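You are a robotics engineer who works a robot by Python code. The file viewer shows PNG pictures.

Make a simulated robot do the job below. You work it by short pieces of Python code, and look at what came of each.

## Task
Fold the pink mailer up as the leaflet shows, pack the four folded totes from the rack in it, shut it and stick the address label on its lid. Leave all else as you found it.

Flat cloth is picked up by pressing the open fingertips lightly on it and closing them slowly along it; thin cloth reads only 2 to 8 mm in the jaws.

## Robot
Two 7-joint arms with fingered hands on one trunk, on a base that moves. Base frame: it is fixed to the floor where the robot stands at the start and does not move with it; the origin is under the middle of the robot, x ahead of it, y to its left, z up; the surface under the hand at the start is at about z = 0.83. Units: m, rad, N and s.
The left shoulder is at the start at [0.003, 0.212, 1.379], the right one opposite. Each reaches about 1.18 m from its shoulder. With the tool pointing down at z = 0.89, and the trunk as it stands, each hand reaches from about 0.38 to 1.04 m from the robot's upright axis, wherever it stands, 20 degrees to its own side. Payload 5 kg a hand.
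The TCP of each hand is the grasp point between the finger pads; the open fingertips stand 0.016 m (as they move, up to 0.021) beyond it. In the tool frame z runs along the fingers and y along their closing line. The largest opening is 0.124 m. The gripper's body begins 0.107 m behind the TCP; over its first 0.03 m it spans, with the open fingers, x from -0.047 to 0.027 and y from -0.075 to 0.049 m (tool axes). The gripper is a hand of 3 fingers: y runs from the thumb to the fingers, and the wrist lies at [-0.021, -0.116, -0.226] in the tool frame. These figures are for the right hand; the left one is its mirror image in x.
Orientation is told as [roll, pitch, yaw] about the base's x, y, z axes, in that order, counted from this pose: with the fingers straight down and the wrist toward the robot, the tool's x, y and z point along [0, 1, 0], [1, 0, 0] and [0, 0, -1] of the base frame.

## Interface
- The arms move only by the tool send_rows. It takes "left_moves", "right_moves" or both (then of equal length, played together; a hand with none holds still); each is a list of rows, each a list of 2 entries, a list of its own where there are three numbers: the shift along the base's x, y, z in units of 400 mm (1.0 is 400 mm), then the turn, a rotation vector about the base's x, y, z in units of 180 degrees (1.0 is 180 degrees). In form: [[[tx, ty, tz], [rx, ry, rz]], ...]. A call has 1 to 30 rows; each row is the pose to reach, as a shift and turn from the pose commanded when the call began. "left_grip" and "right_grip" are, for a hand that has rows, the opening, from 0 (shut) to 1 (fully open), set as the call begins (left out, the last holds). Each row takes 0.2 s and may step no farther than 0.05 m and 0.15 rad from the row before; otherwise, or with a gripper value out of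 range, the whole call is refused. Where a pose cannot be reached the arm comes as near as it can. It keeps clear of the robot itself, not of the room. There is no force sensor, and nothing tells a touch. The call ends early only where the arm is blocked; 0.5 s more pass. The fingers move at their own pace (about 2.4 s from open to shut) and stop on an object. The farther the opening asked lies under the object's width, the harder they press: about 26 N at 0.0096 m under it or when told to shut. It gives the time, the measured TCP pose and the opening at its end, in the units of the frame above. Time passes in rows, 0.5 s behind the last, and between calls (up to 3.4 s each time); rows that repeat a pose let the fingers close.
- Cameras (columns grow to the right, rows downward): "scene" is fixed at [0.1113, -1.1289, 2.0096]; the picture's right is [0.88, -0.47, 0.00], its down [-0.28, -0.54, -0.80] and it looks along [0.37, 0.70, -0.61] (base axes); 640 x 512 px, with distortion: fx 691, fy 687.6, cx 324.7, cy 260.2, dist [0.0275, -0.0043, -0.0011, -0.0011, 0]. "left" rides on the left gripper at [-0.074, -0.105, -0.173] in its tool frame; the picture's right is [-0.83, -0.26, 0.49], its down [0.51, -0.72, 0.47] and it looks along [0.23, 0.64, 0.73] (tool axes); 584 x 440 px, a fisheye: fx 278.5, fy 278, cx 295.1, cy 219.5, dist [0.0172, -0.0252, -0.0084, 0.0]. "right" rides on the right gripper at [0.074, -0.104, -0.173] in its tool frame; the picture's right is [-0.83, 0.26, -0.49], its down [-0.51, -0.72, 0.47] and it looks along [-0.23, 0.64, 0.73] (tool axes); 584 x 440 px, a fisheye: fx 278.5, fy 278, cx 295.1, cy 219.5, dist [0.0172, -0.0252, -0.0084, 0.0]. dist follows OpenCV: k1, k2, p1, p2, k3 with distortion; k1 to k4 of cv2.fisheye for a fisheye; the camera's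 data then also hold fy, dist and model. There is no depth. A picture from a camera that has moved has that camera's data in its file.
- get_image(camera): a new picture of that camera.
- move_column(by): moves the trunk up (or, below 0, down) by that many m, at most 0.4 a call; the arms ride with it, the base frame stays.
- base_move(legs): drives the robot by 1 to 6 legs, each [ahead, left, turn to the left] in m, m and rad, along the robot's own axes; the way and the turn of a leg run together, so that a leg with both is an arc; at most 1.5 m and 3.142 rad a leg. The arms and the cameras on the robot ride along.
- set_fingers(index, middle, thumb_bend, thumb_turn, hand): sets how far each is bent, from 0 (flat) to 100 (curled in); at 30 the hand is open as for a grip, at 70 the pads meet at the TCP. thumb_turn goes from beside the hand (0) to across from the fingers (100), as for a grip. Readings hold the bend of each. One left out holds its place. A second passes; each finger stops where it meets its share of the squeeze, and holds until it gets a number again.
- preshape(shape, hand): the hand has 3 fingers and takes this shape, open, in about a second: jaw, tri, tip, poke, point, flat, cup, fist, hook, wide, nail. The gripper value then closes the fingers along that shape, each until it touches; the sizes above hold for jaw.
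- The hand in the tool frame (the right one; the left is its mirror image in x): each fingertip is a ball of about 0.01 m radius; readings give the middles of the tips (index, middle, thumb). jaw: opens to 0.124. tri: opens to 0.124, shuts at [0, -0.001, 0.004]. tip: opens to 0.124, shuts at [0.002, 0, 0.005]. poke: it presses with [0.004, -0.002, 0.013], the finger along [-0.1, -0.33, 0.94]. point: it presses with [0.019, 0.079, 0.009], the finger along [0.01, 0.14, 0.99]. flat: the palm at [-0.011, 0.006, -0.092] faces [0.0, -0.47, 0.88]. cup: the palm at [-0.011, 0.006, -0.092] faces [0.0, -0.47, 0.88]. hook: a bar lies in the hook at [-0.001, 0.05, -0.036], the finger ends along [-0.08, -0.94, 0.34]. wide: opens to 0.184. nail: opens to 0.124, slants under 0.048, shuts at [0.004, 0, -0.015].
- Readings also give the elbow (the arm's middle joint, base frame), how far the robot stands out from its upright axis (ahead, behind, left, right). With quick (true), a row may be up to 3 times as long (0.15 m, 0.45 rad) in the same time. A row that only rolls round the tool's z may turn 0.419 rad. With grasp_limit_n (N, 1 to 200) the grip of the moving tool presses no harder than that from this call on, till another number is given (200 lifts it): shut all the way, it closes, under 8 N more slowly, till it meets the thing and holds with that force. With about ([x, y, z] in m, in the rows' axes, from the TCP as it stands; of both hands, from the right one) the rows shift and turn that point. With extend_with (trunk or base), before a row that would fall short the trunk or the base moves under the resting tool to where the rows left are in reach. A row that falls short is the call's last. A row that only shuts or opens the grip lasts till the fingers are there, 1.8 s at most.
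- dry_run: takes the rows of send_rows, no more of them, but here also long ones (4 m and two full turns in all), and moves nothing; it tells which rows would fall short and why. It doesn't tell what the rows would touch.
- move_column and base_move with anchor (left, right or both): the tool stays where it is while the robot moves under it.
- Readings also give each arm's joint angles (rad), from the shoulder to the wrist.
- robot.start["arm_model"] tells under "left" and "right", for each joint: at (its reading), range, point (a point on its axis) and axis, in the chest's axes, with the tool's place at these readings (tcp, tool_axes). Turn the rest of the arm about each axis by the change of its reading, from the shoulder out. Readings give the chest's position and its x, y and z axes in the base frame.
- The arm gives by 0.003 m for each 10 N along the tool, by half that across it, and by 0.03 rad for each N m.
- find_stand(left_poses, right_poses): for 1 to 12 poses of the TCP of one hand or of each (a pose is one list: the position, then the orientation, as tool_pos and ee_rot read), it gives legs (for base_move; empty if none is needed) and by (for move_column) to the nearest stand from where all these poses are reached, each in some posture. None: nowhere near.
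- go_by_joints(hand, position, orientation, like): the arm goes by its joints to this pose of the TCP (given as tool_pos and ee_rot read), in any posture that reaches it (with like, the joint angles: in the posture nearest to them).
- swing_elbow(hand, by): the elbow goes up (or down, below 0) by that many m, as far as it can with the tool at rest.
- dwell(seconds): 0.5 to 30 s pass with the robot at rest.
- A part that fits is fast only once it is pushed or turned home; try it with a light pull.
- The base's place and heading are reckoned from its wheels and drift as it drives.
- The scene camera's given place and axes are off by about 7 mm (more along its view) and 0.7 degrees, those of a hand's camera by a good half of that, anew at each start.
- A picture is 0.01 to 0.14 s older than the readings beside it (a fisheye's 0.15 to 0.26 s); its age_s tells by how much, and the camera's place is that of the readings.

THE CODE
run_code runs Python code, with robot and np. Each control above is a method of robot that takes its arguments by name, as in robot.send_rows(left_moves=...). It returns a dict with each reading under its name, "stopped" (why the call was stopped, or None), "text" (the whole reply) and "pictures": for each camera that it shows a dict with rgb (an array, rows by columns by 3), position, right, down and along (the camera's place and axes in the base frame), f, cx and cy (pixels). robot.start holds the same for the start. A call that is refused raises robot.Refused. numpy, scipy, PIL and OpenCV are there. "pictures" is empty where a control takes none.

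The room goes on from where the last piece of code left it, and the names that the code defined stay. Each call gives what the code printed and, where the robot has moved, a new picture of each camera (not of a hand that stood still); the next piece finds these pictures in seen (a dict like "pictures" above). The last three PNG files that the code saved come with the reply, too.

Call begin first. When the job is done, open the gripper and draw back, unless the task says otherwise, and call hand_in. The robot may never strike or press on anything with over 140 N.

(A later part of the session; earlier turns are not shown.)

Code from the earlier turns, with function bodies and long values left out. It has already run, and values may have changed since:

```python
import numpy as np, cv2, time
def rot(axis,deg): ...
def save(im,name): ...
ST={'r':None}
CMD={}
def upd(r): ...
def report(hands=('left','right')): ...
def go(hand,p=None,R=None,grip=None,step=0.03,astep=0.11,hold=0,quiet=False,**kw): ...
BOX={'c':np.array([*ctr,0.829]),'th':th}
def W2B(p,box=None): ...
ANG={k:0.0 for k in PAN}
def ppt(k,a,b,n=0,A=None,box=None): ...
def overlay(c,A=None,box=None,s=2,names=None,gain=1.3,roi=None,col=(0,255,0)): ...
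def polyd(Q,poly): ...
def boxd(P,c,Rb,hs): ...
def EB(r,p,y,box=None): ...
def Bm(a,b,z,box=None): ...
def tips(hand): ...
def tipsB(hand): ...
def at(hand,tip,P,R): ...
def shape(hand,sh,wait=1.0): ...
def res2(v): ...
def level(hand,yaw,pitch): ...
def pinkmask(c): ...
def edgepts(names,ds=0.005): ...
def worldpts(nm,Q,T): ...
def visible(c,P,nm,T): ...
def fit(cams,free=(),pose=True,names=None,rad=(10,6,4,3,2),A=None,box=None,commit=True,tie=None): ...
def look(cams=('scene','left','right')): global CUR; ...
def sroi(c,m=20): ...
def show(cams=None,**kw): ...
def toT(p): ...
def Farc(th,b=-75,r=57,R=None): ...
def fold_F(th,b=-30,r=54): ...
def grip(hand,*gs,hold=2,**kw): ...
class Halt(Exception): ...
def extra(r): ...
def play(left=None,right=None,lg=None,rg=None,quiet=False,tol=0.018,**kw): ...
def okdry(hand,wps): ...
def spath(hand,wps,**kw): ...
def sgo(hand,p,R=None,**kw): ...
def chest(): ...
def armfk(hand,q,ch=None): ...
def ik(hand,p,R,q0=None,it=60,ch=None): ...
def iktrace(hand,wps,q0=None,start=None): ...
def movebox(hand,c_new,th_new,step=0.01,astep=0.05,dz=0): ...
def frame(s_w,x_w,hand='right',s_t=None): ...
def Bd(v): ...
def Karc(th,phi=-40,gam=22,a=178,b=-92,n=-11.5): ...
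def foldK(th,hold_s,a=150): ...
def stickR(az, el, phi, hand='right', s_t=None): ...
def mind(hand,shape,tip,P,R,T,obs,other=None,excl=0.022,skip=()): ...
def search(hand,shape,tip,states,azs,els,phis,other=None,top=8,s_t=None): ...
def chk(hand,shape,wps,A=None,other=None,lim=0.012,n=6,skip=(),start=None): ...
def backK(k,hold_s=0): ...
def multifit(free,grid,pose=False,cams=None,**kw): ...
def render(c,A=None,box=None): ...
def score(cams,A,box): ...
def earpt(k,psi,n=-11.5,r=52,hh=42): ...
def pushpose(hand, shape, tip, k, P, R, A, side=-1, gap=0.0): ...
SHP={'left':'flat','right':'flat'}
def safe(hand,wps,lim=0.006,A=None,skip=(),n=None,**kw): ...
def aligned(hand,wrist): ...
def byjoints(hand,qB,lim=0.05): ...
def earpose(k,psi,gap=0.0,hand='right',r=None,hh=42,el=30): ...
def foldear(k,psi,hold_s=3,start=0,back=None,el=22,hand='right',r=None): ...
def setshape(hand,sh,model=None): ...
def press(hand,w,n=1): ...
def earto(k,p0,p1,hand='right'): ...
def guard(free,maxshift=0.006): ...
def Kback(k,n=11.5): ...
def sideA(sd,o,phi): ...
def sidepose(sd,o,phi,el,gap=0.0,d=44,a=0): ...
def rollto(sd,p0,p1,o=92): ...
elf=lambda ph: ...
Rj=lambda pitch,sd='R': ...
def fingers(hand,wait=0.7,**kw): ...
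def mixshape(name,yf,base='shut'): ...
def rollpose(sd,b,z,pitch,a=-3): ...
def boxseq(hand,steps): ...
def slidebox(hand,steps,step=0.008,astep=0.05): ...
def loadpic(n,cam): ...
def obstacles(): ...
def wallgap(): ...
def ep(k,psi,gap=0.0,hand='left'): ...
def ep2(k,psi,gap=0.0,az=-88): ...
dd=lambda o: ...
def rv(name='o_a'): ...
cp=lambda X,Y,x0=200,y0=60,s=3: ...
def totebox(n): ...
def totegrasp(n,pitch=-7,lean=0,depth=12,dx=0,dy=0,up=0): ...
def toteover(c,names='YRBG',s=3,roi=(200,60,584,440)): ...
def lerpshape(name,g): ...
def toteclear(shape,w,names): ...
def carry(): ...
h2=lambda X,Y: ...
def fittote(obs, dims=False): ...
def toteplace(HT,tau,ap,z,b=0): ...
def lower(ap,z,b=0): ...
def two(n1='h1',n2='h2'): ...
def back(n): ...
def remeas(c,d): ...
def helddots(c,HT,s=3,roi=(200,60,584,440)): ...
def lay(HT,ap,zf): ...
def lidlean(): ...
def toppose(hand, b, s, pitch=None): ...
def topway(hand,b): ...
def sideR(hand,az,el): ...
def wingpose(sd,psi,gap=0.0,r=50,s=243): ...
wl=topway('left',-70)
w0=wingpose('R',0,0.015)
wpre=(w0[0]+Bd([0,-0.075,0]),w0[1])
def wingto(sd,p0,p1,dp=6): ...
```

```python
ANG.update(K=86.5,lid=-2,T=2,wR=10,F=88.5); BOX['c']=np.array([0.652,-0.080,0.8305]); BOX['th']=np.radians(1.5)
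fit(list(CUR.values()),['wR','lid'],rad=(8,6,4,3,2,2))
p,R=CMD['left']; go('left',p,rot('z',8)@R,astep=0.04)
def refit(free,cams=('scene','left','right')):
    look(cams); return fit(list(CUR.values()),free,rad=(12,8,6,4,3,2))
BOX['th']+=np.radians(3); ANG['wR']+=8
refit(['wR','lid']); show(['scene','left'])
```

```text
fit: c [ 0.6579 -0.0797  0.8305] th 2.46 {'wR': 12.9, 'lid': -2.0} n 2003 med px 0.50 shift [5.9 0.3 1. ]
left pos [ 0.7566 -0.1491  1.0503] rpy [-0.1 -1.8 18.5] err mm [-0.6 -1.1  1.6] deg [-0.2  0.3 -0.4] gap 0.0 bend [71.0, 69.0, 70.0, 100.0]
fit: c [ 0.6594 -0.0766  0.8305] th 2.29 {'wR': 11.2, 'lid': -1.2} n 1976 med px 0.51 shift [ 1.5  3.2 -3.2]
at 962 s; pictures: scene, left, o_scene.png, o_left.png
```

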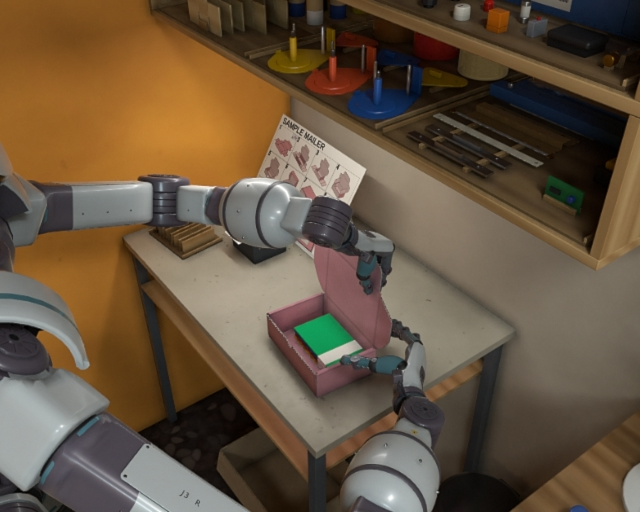

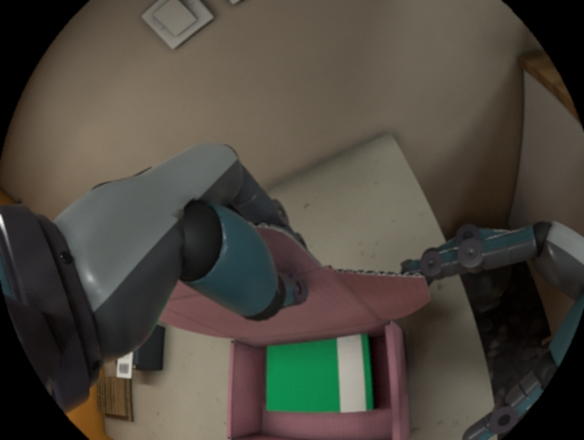

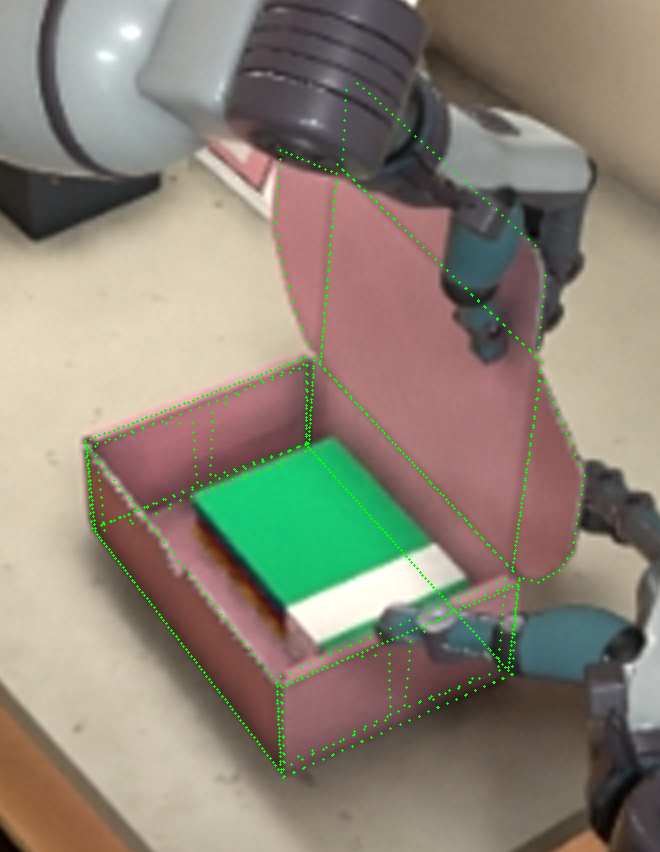

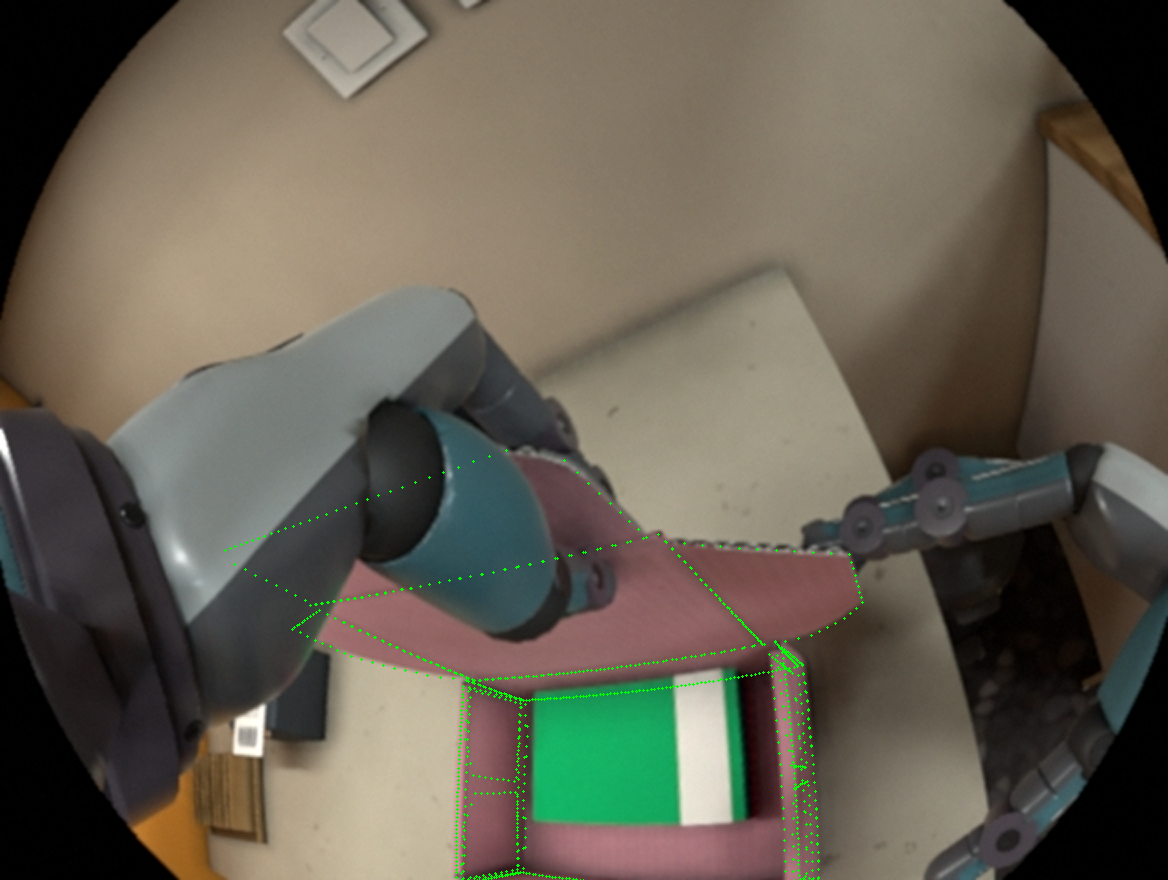

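```python
p,R=CMD['left']; go('left',p,rot('z',5)@R,astep=0.04,quiet=True)
wingto('R',14,35); ANG['wR']=30
refit(['wR','lid']); show(['scene','left']); report()
```

```text
fit: c [ 0.6572 -0.0787  0.8305] th 3.50 {'wR': 34.6, 'lid': -1.1} n 2088 med px 0.50 shift [-2.1 -2.2  1.2]
left pos [ 0.7552 -0.1485  1.05  ] rpy [ 0.  -1.8 23.2] err mm [-2.  -0.5  1.3] deg [-0.1  0.2 -0.7] gap 0.0 bend [71.0, 68.0, 70.0, 100.0]
right pos [ 0.6637 -0.2404  1.0051] rpy [78.1  0.3  4.7] err mm [-1.9 -1.9  1.8] deg [0.1 0.3 0.2] gap 0.117 bend [30.0, 30.0, 33.0, 97.0]
at 965 s; pictures: scene, right, left, o_scene.png, o_left.png
```

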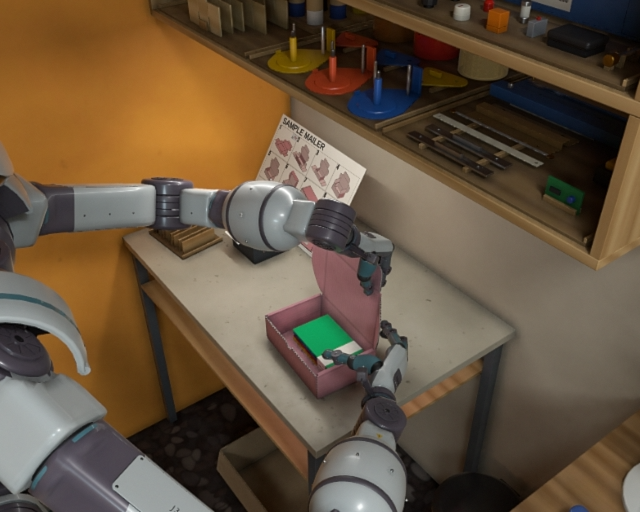

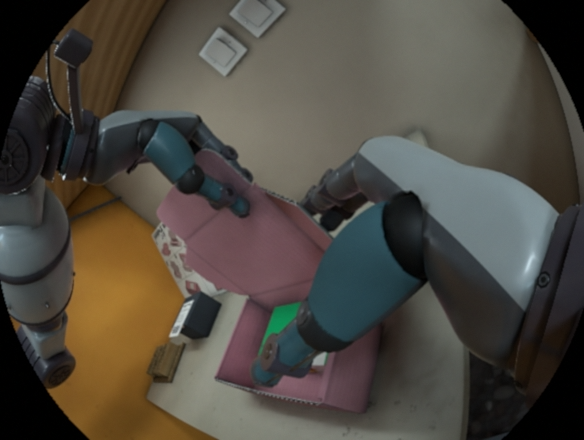

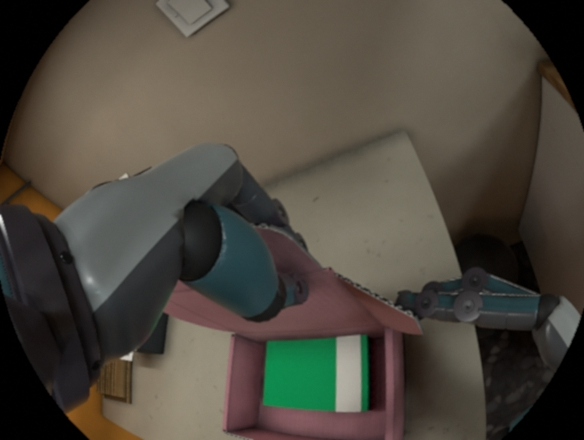

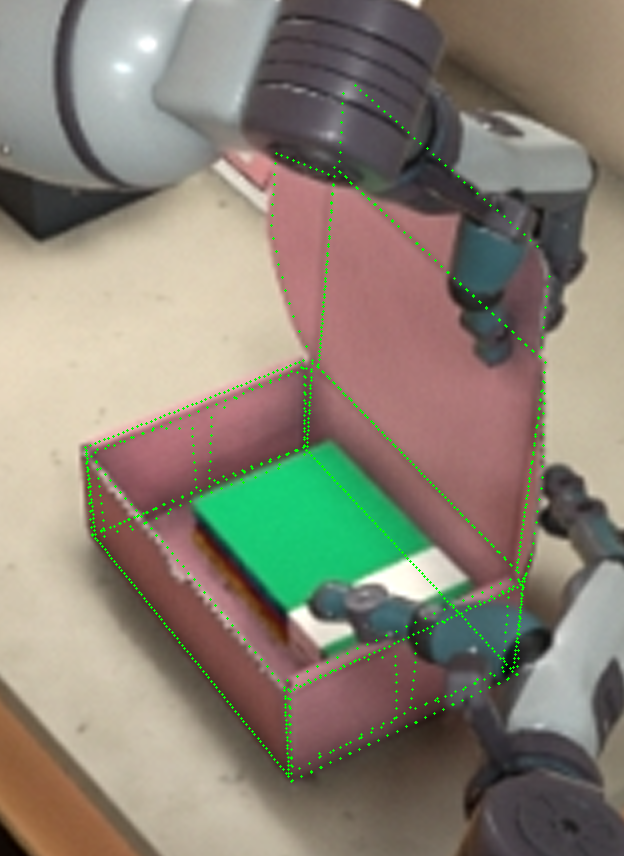

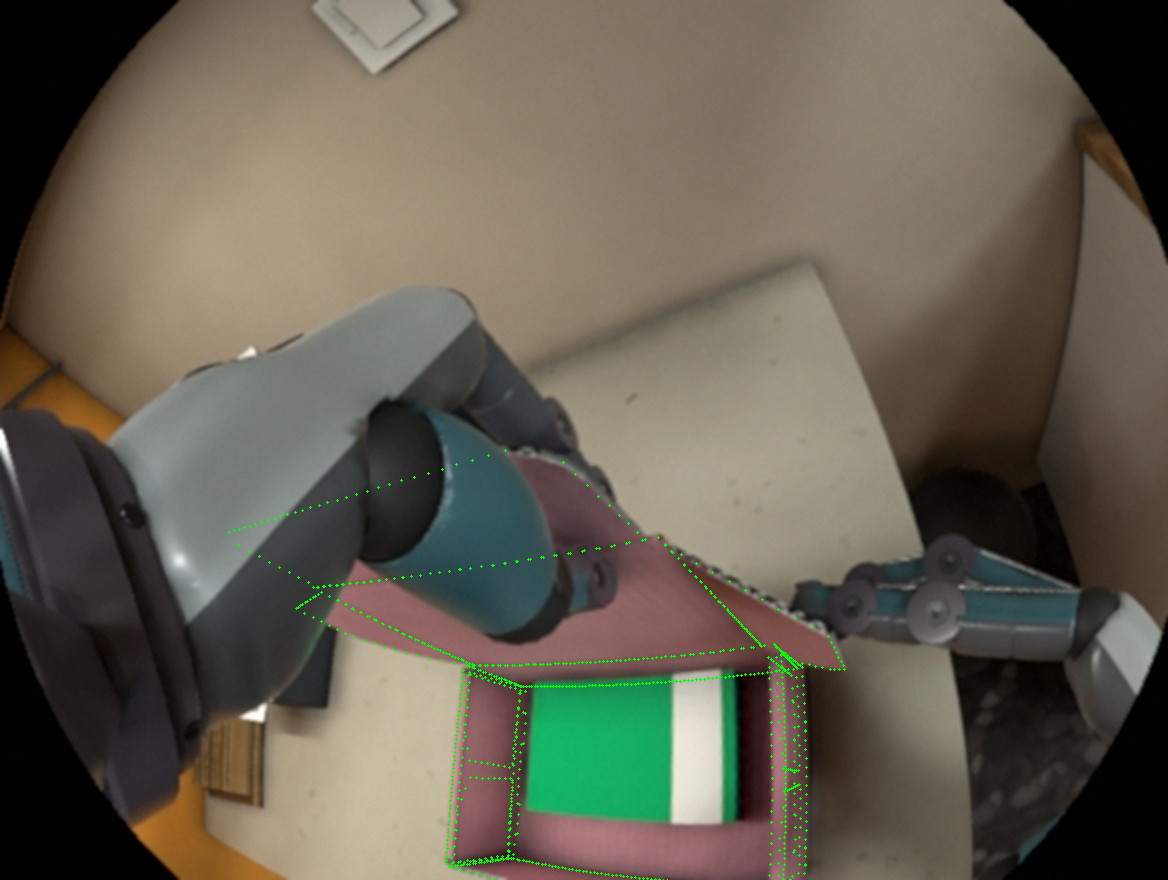

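```python
wingto('R',35,70); refit(['wR','lid'])
p,R=CMD['left']; go('left',p,rot('z',-5)@R,astep=0.04,quiet=True)
wingto('R',ANG['wR'],100); refit(['wR','lid']); save(overlay(CUR['left'],roi=(200,180,520,440),s=3),'h0')
assert abs(ANG['wR']-100)<12
wingto('R',100,118); refit(['wR','lid']); save(overlay(CUR['left'],roi=(200,180,520,440),s=3),'h1'); show(['scene']); report()
```

```text
fit: c [ 0.6499 -0.0942  0.8305] th 12.23 {'wR': 77.3, 'lid': -1.5} n 1941 med px 0.48 shift [ -7.3 -15.4   8.7]
fit: c [ 0.6502 -0.1037  0.8305] th 16.51 {'wR': 103.5, 'lid': -0.7} n 1900 med px 0.47 shift [ 0.3 -9.6  4.3]
fit: c [ 0.6487 -0.1051  0.8305] th 17.00 {'wR': 118.4, 'lid': -1.2} n 1858 med px 0.47 shift [-1.5 -1.4  0.5]
left pos [ 0.7572 -0.1493  1.049 ] rpy [ 0.1 -1.8 18.5] err mm [ 0.  -1.3  0.3] deg [ 0.   0.3 -0.4] gap 0.0 bend [70.0, 70.0, 70.0, 100.0]
right pos [ 0.6403 -0.1874  1.0065] rpy [78.2  0.1 -0.7] err mm [-1.6 -0.7  1. ] deg [ 0.2  0.1 -0.2] gap 0.1237 bend [30.0, 30.0, 30.0, 97.0]
at 973 s; pictures: scene, right, left, h0.png, h1.png, o_scene.png
```

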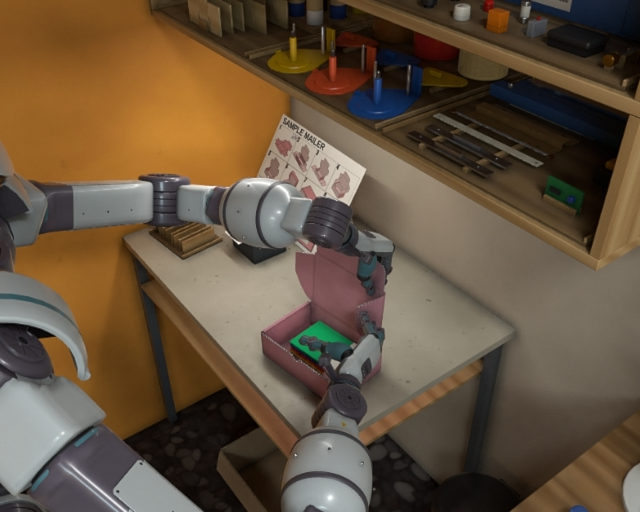

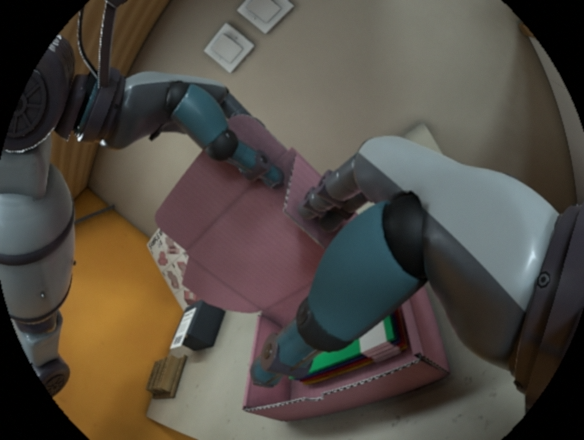

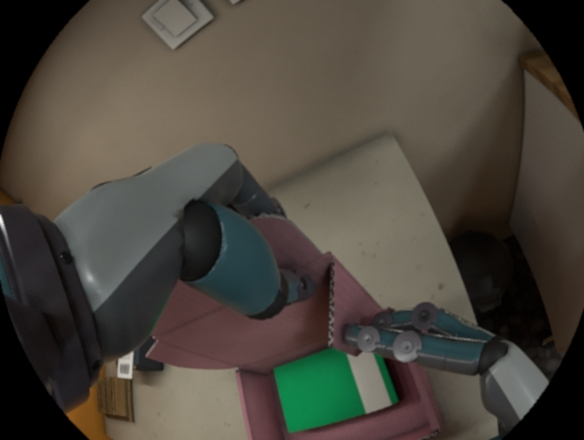

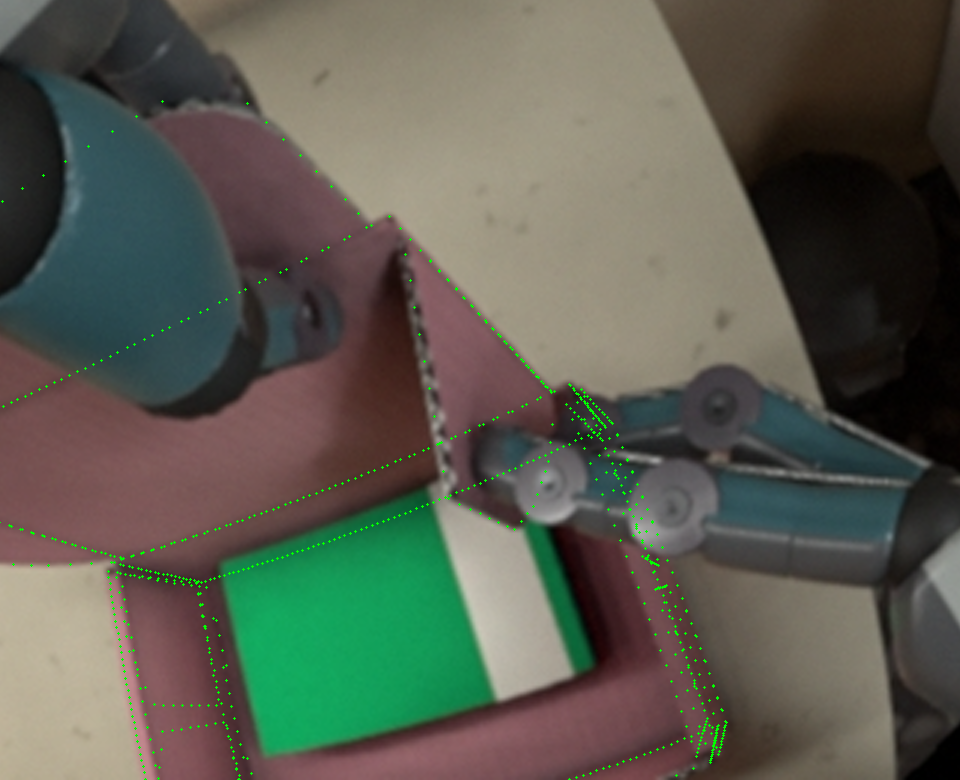

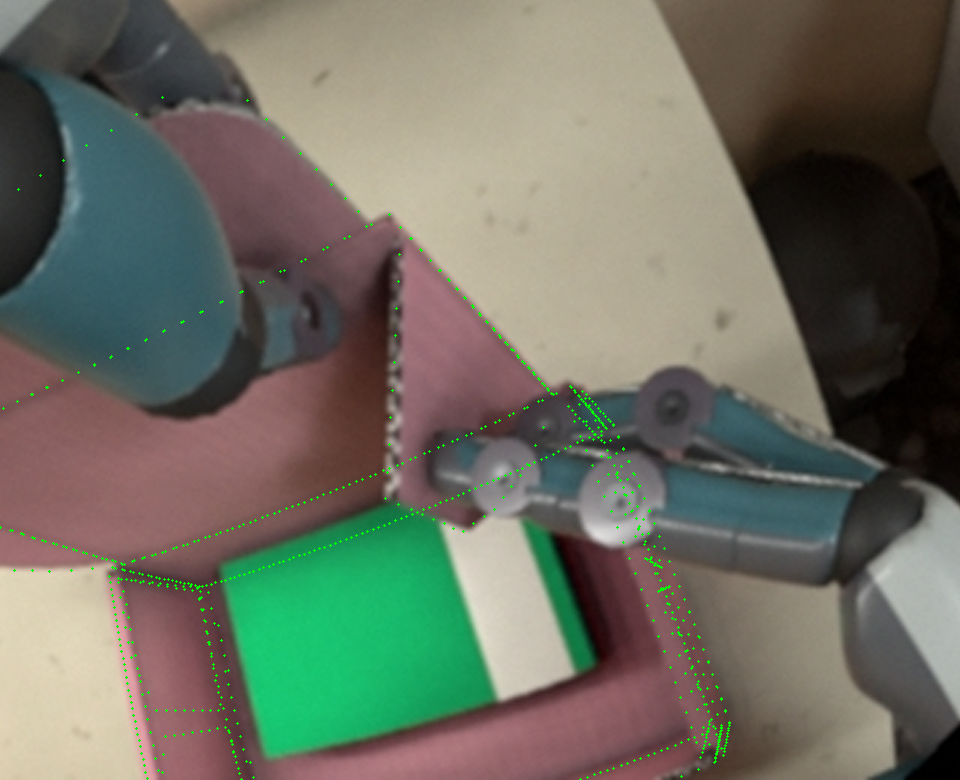

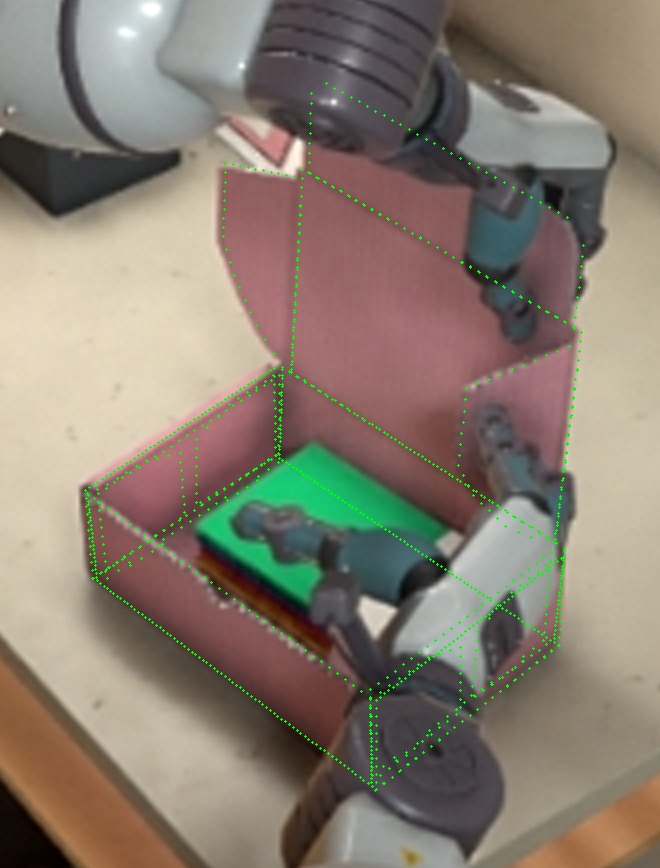

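```python
wingto('R',118,72); ANG['wR']=90; refit(['wR','lid']); save(overlay(CUR['left'],roi=(200,180,520,440),s=3),'h0')
upd(robot.dwell(seconds=4)); refit(['wR','lid'])
```

```text
fit: c [ 0.6489 -0.1052  0.8305] th 16.98 {'wR': 79.7, 'lid': -1.0} n 2142 med px 0.49 shift [ 0.2 -0.  -0. ]
fit: c [ 0.6485 -0.1055  0.8305] th 16.84 {'wR': 80.4, 'lid': -1.2} n 2143 med px 0.49 shift [-0.4 -0.3 -0.1]
at 980 s; pictures: scene, right, h0.png
```

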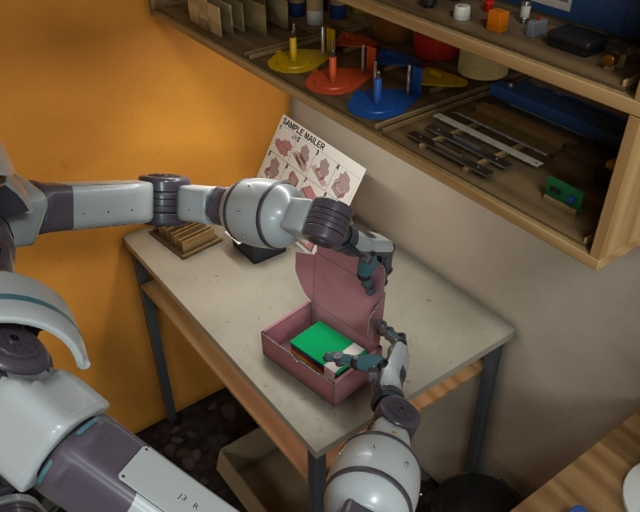

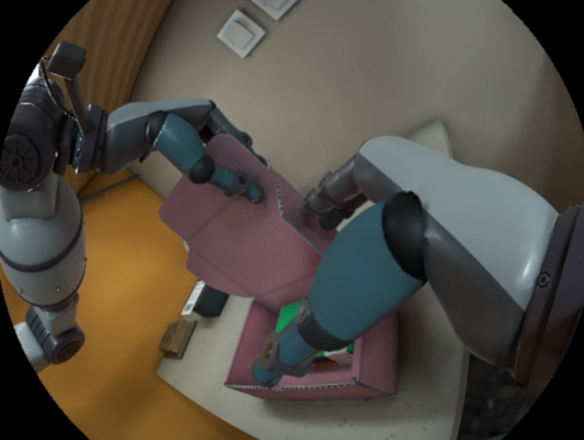

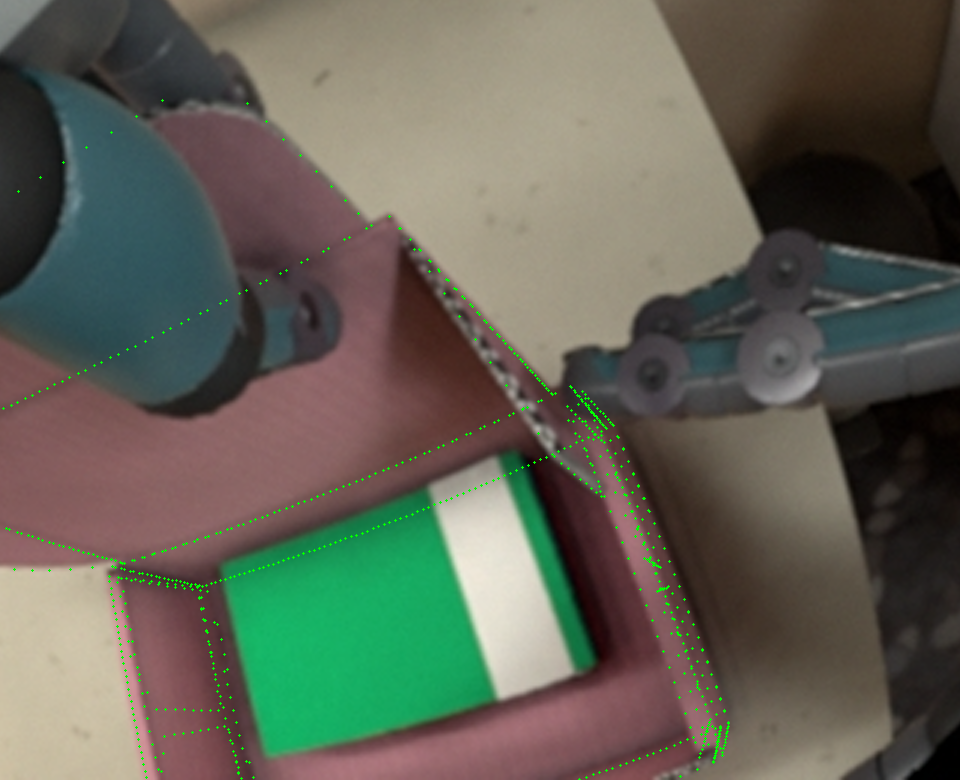

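```python
wingto('R',78,126,dp=8); refit(['wR','lid'],('left','right')); save(overlay(CUR['left'],roi=(200,180,520,440),s=3),'h0')
upd(robot.dwell(seconds=2))
wingto('R',126,75,dp=8); ANG['wR']=92; upd(robot.dwell(seconds=1)); refit(['wR','lid']); save(overlay(CUR['left'],roi=(200,180,520,440),s=3),'h1')
```

```text
fit: c [ 0.6502 -0.1053  0.8305] th 16.79 {'wR': 131.6, 'lid': -0.6} n 1184 med px 0.49 shift [ 1.7  0.2 -0. ]
fit: c [ 0.6531 -0.0949  0.8305] th 12.75 {'wR': 90.0, 'lid': -0.2} n 2092 med px 0.49 shift [ 2.9 10.3 -4. ]
at 989 s; pictures: scene, h0.png, h1.png
```

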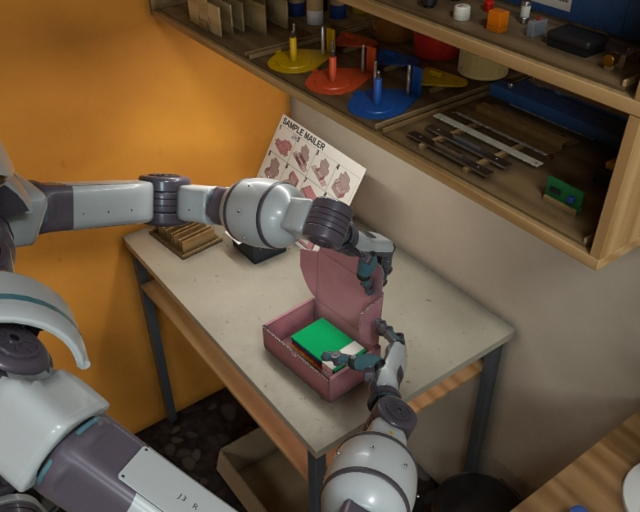

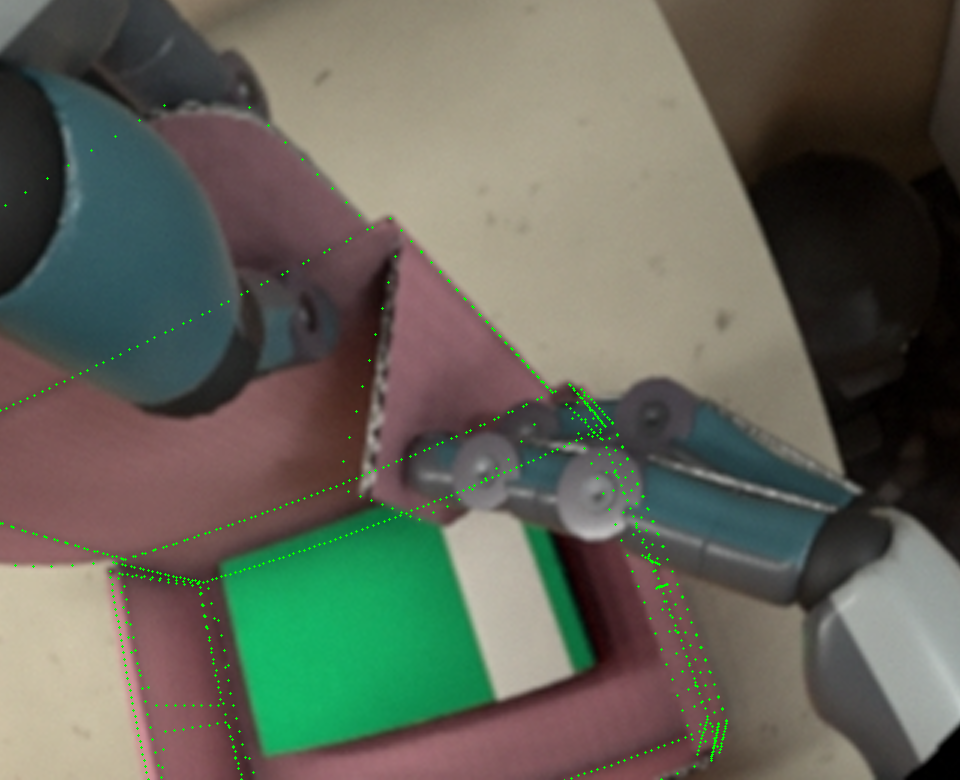

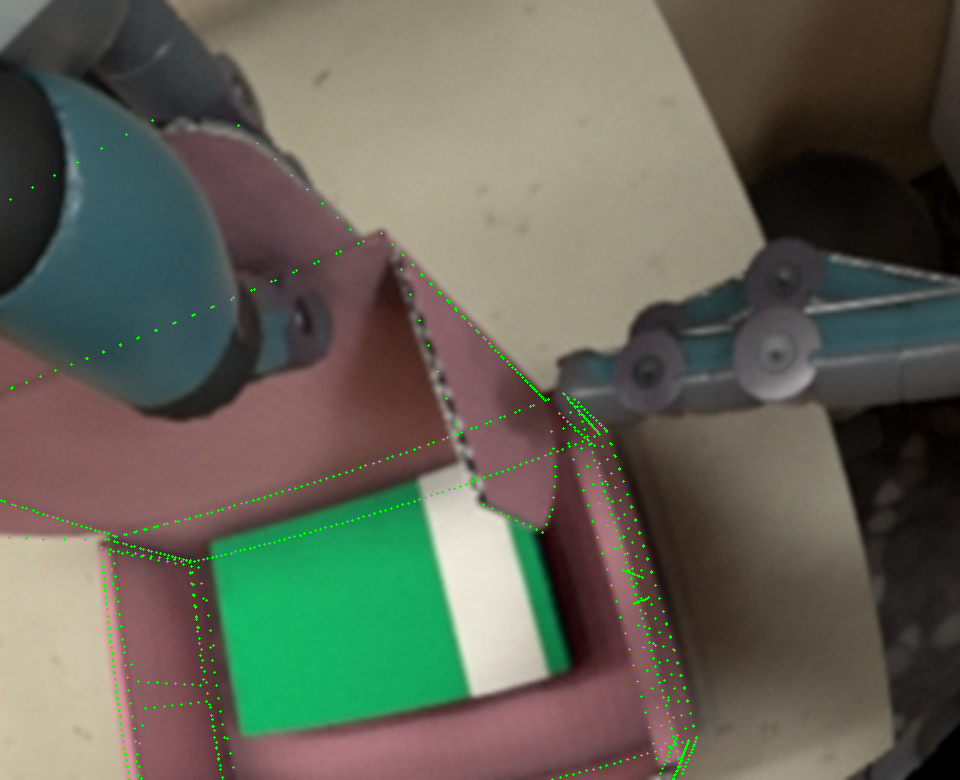

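```python
wingto('R',85,129,dp=8); refit(['wR','lid']); save(overlay(CUR['left'],roi=(200,180,520,440),s=3),'h0')
upd(robot.dwell(seconds=2))
wingto('R',129,78,dp=8); ANG['wR']=93; upd(robot.dwell(seconds=1)); refit(['wR','lid']); save(overlay(CUR['left'],roi=(200,180,520,440),s=3),'h1'); report()
```

```text
fit: c [ 0.6539 -0.0957  0.8305] th 13.71 {'wR': 132.3, 'lid': 0.1} n 1856 med px 0.46 shift [ 0.8 -0.8  1. ]
fit: c [ 0.6523 -0.0996  0.8305] th 15.41 {'wR': 97.7, 'lid': 0.3} n 2027 med px 0.50 shift [-1.6 -3.9  1.7]
left pos [ 0.7574 -0.1499  1.0491] rpy [ 0.2 -1.9 18.5] err mm [ 0.2 -1.9  0.4] deg [ 0.1  0.2 -0.4] gap 0.0 bend [70.0, 70.0, 71.0, 100.0]
right pos [ 0.6515 -0.227   1.0062] rpy [78.2 -0.1  6.2] err mm [-2.  -2.7  1.5] deg [ 0.2 -0.  -0.1] gap 0.118 bend [32.0, 30.0, 33.0, 97.0]
at 999 s; pictures: scene, right, h0.png, h1.png
```

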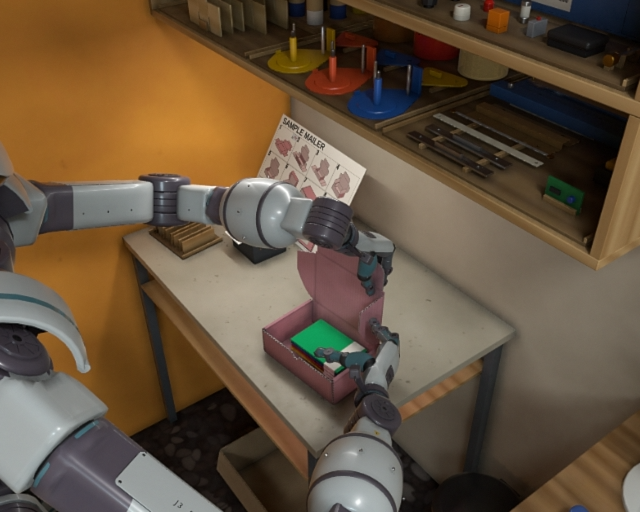

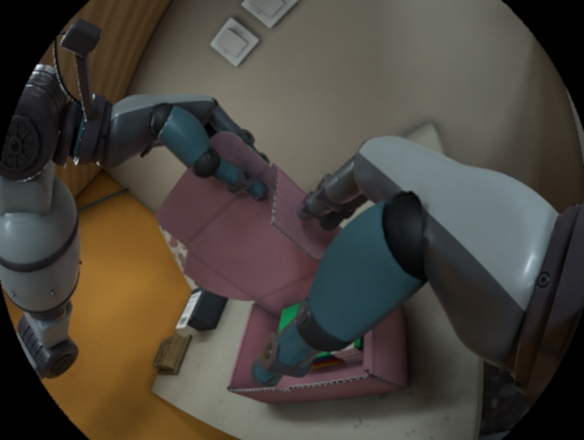

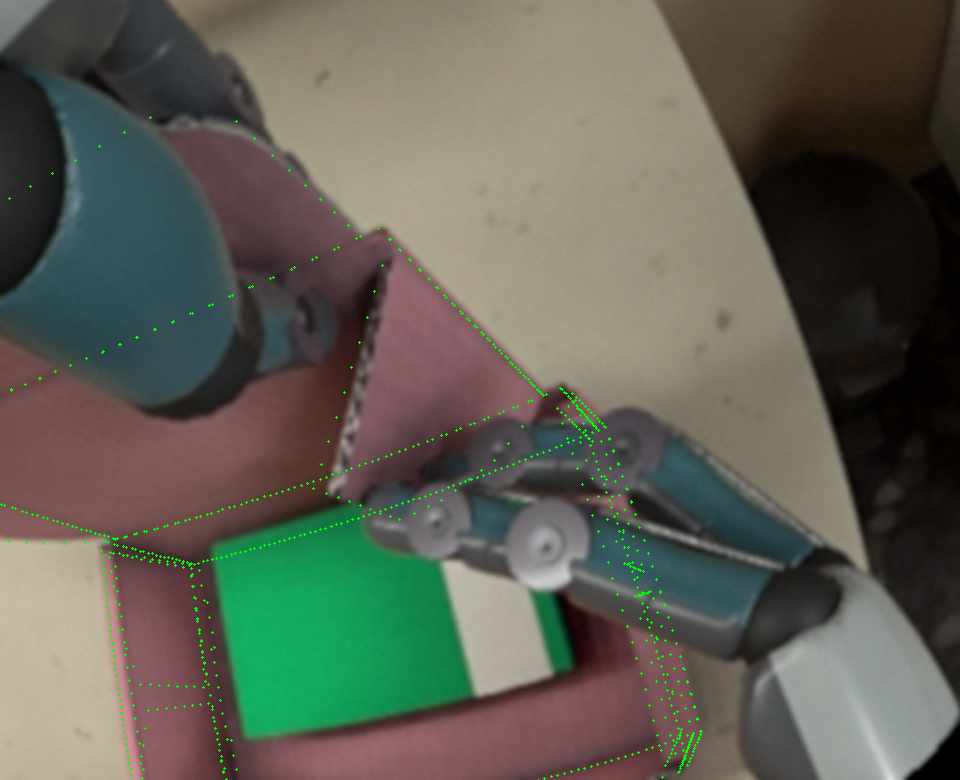

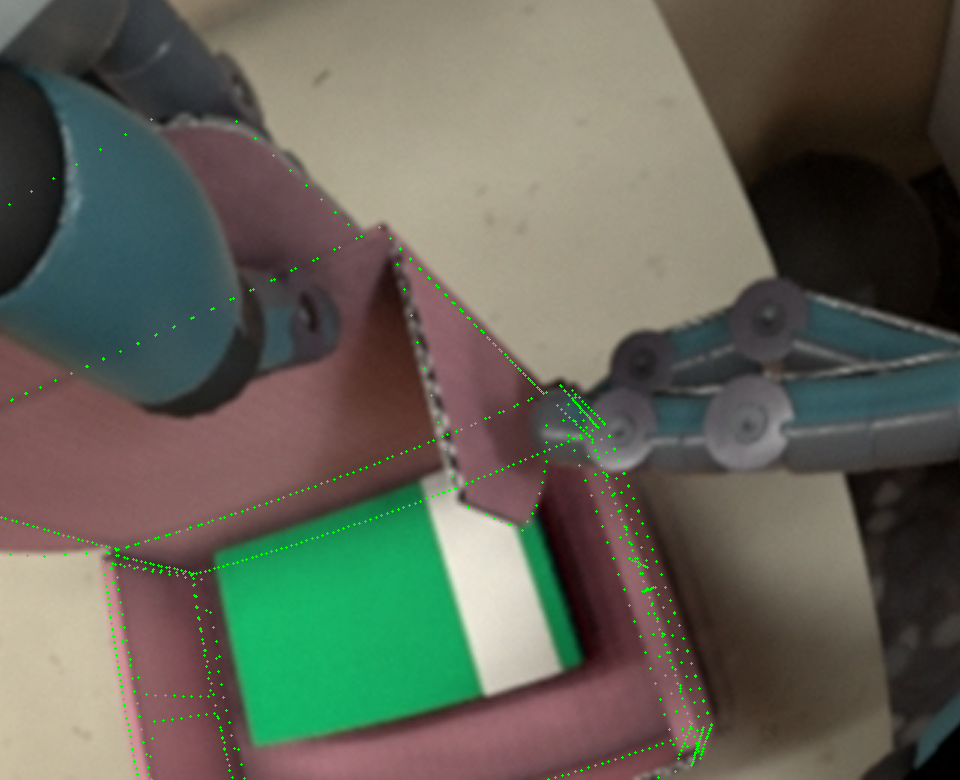

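```python
p,R=CMD['right']; spath('right',[(p+Bd([-0.01,-0.07,0]),R)])
p,R=CMD['left']; go('left',p,rot('z',-13)@R,astep=0.03); BOX['th']=np.radians(6); BOX['c']=np.array([0.657,-0.085,0.8305])
grip('left',0.2,0.45); SHP['left']='g45'
refit(['wR','lid','T'])
wl=topway('left',-68)
safe('left',wl[3::-1],step=0.02,astep=0.1)
refit(['wR','lid','T','K','F']); show(['left','right'])
```

```text
right pos [ 0.6602 -0.295   1.0065] rpy [78.2 -0.1  6.2] err mm [-2.2 -0.5  1.8] deg [ 0.2 -0.  -0.1] gap 0.118 bend [32.0, 30.0, 33.0, 97.0]
left pos [ 0.7576 -0.1492  1.0494] rpy [ 0.1 -2.1  5.9] err mm [ 0.4 -1.2  0.7] deg [ 0.1  0.  -0. ] gap 0.0 bend [70.0, 71.0, 70.0, 100.0]
left gap 0.052 [52.0, 52.0, 54.0, 100.0] [[-0.0079, 0.0369, 0.0054], [0.016, 0.039, 0.005], [0.0001, -0.0382, 0.0043]]
fit: c [ 0.6539 -0.0985  0.8305] th 13.82 {'wR': 98.1, 'lid': 0.3, 'T': 1.5} n 2183 med px 0.48 shift [ -3.1 -13.5   7.8]
left pos [ 0.6668 -0.1508  1.0673] rpy [  0.2 -29.8  13.5] err mm [-0.1  0.6  1.8] deg [ 0.1  0.2 -0.2] gap 0.0521 bend [52.0, 52.0, 54.0, 100.0]
fit: c [ 0.653  -0.0979  0.8305] th 13.95 {'wR': 100.8, 'lid': 0.0, 'T': 3.8, 'K': 86.3, 'F': 89.8} n 2137 med px 0.50 shift [-0.9  0.6  0.1]
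at 1012 s; pictures: scene, right, left, o_left.png, o_right.png
```

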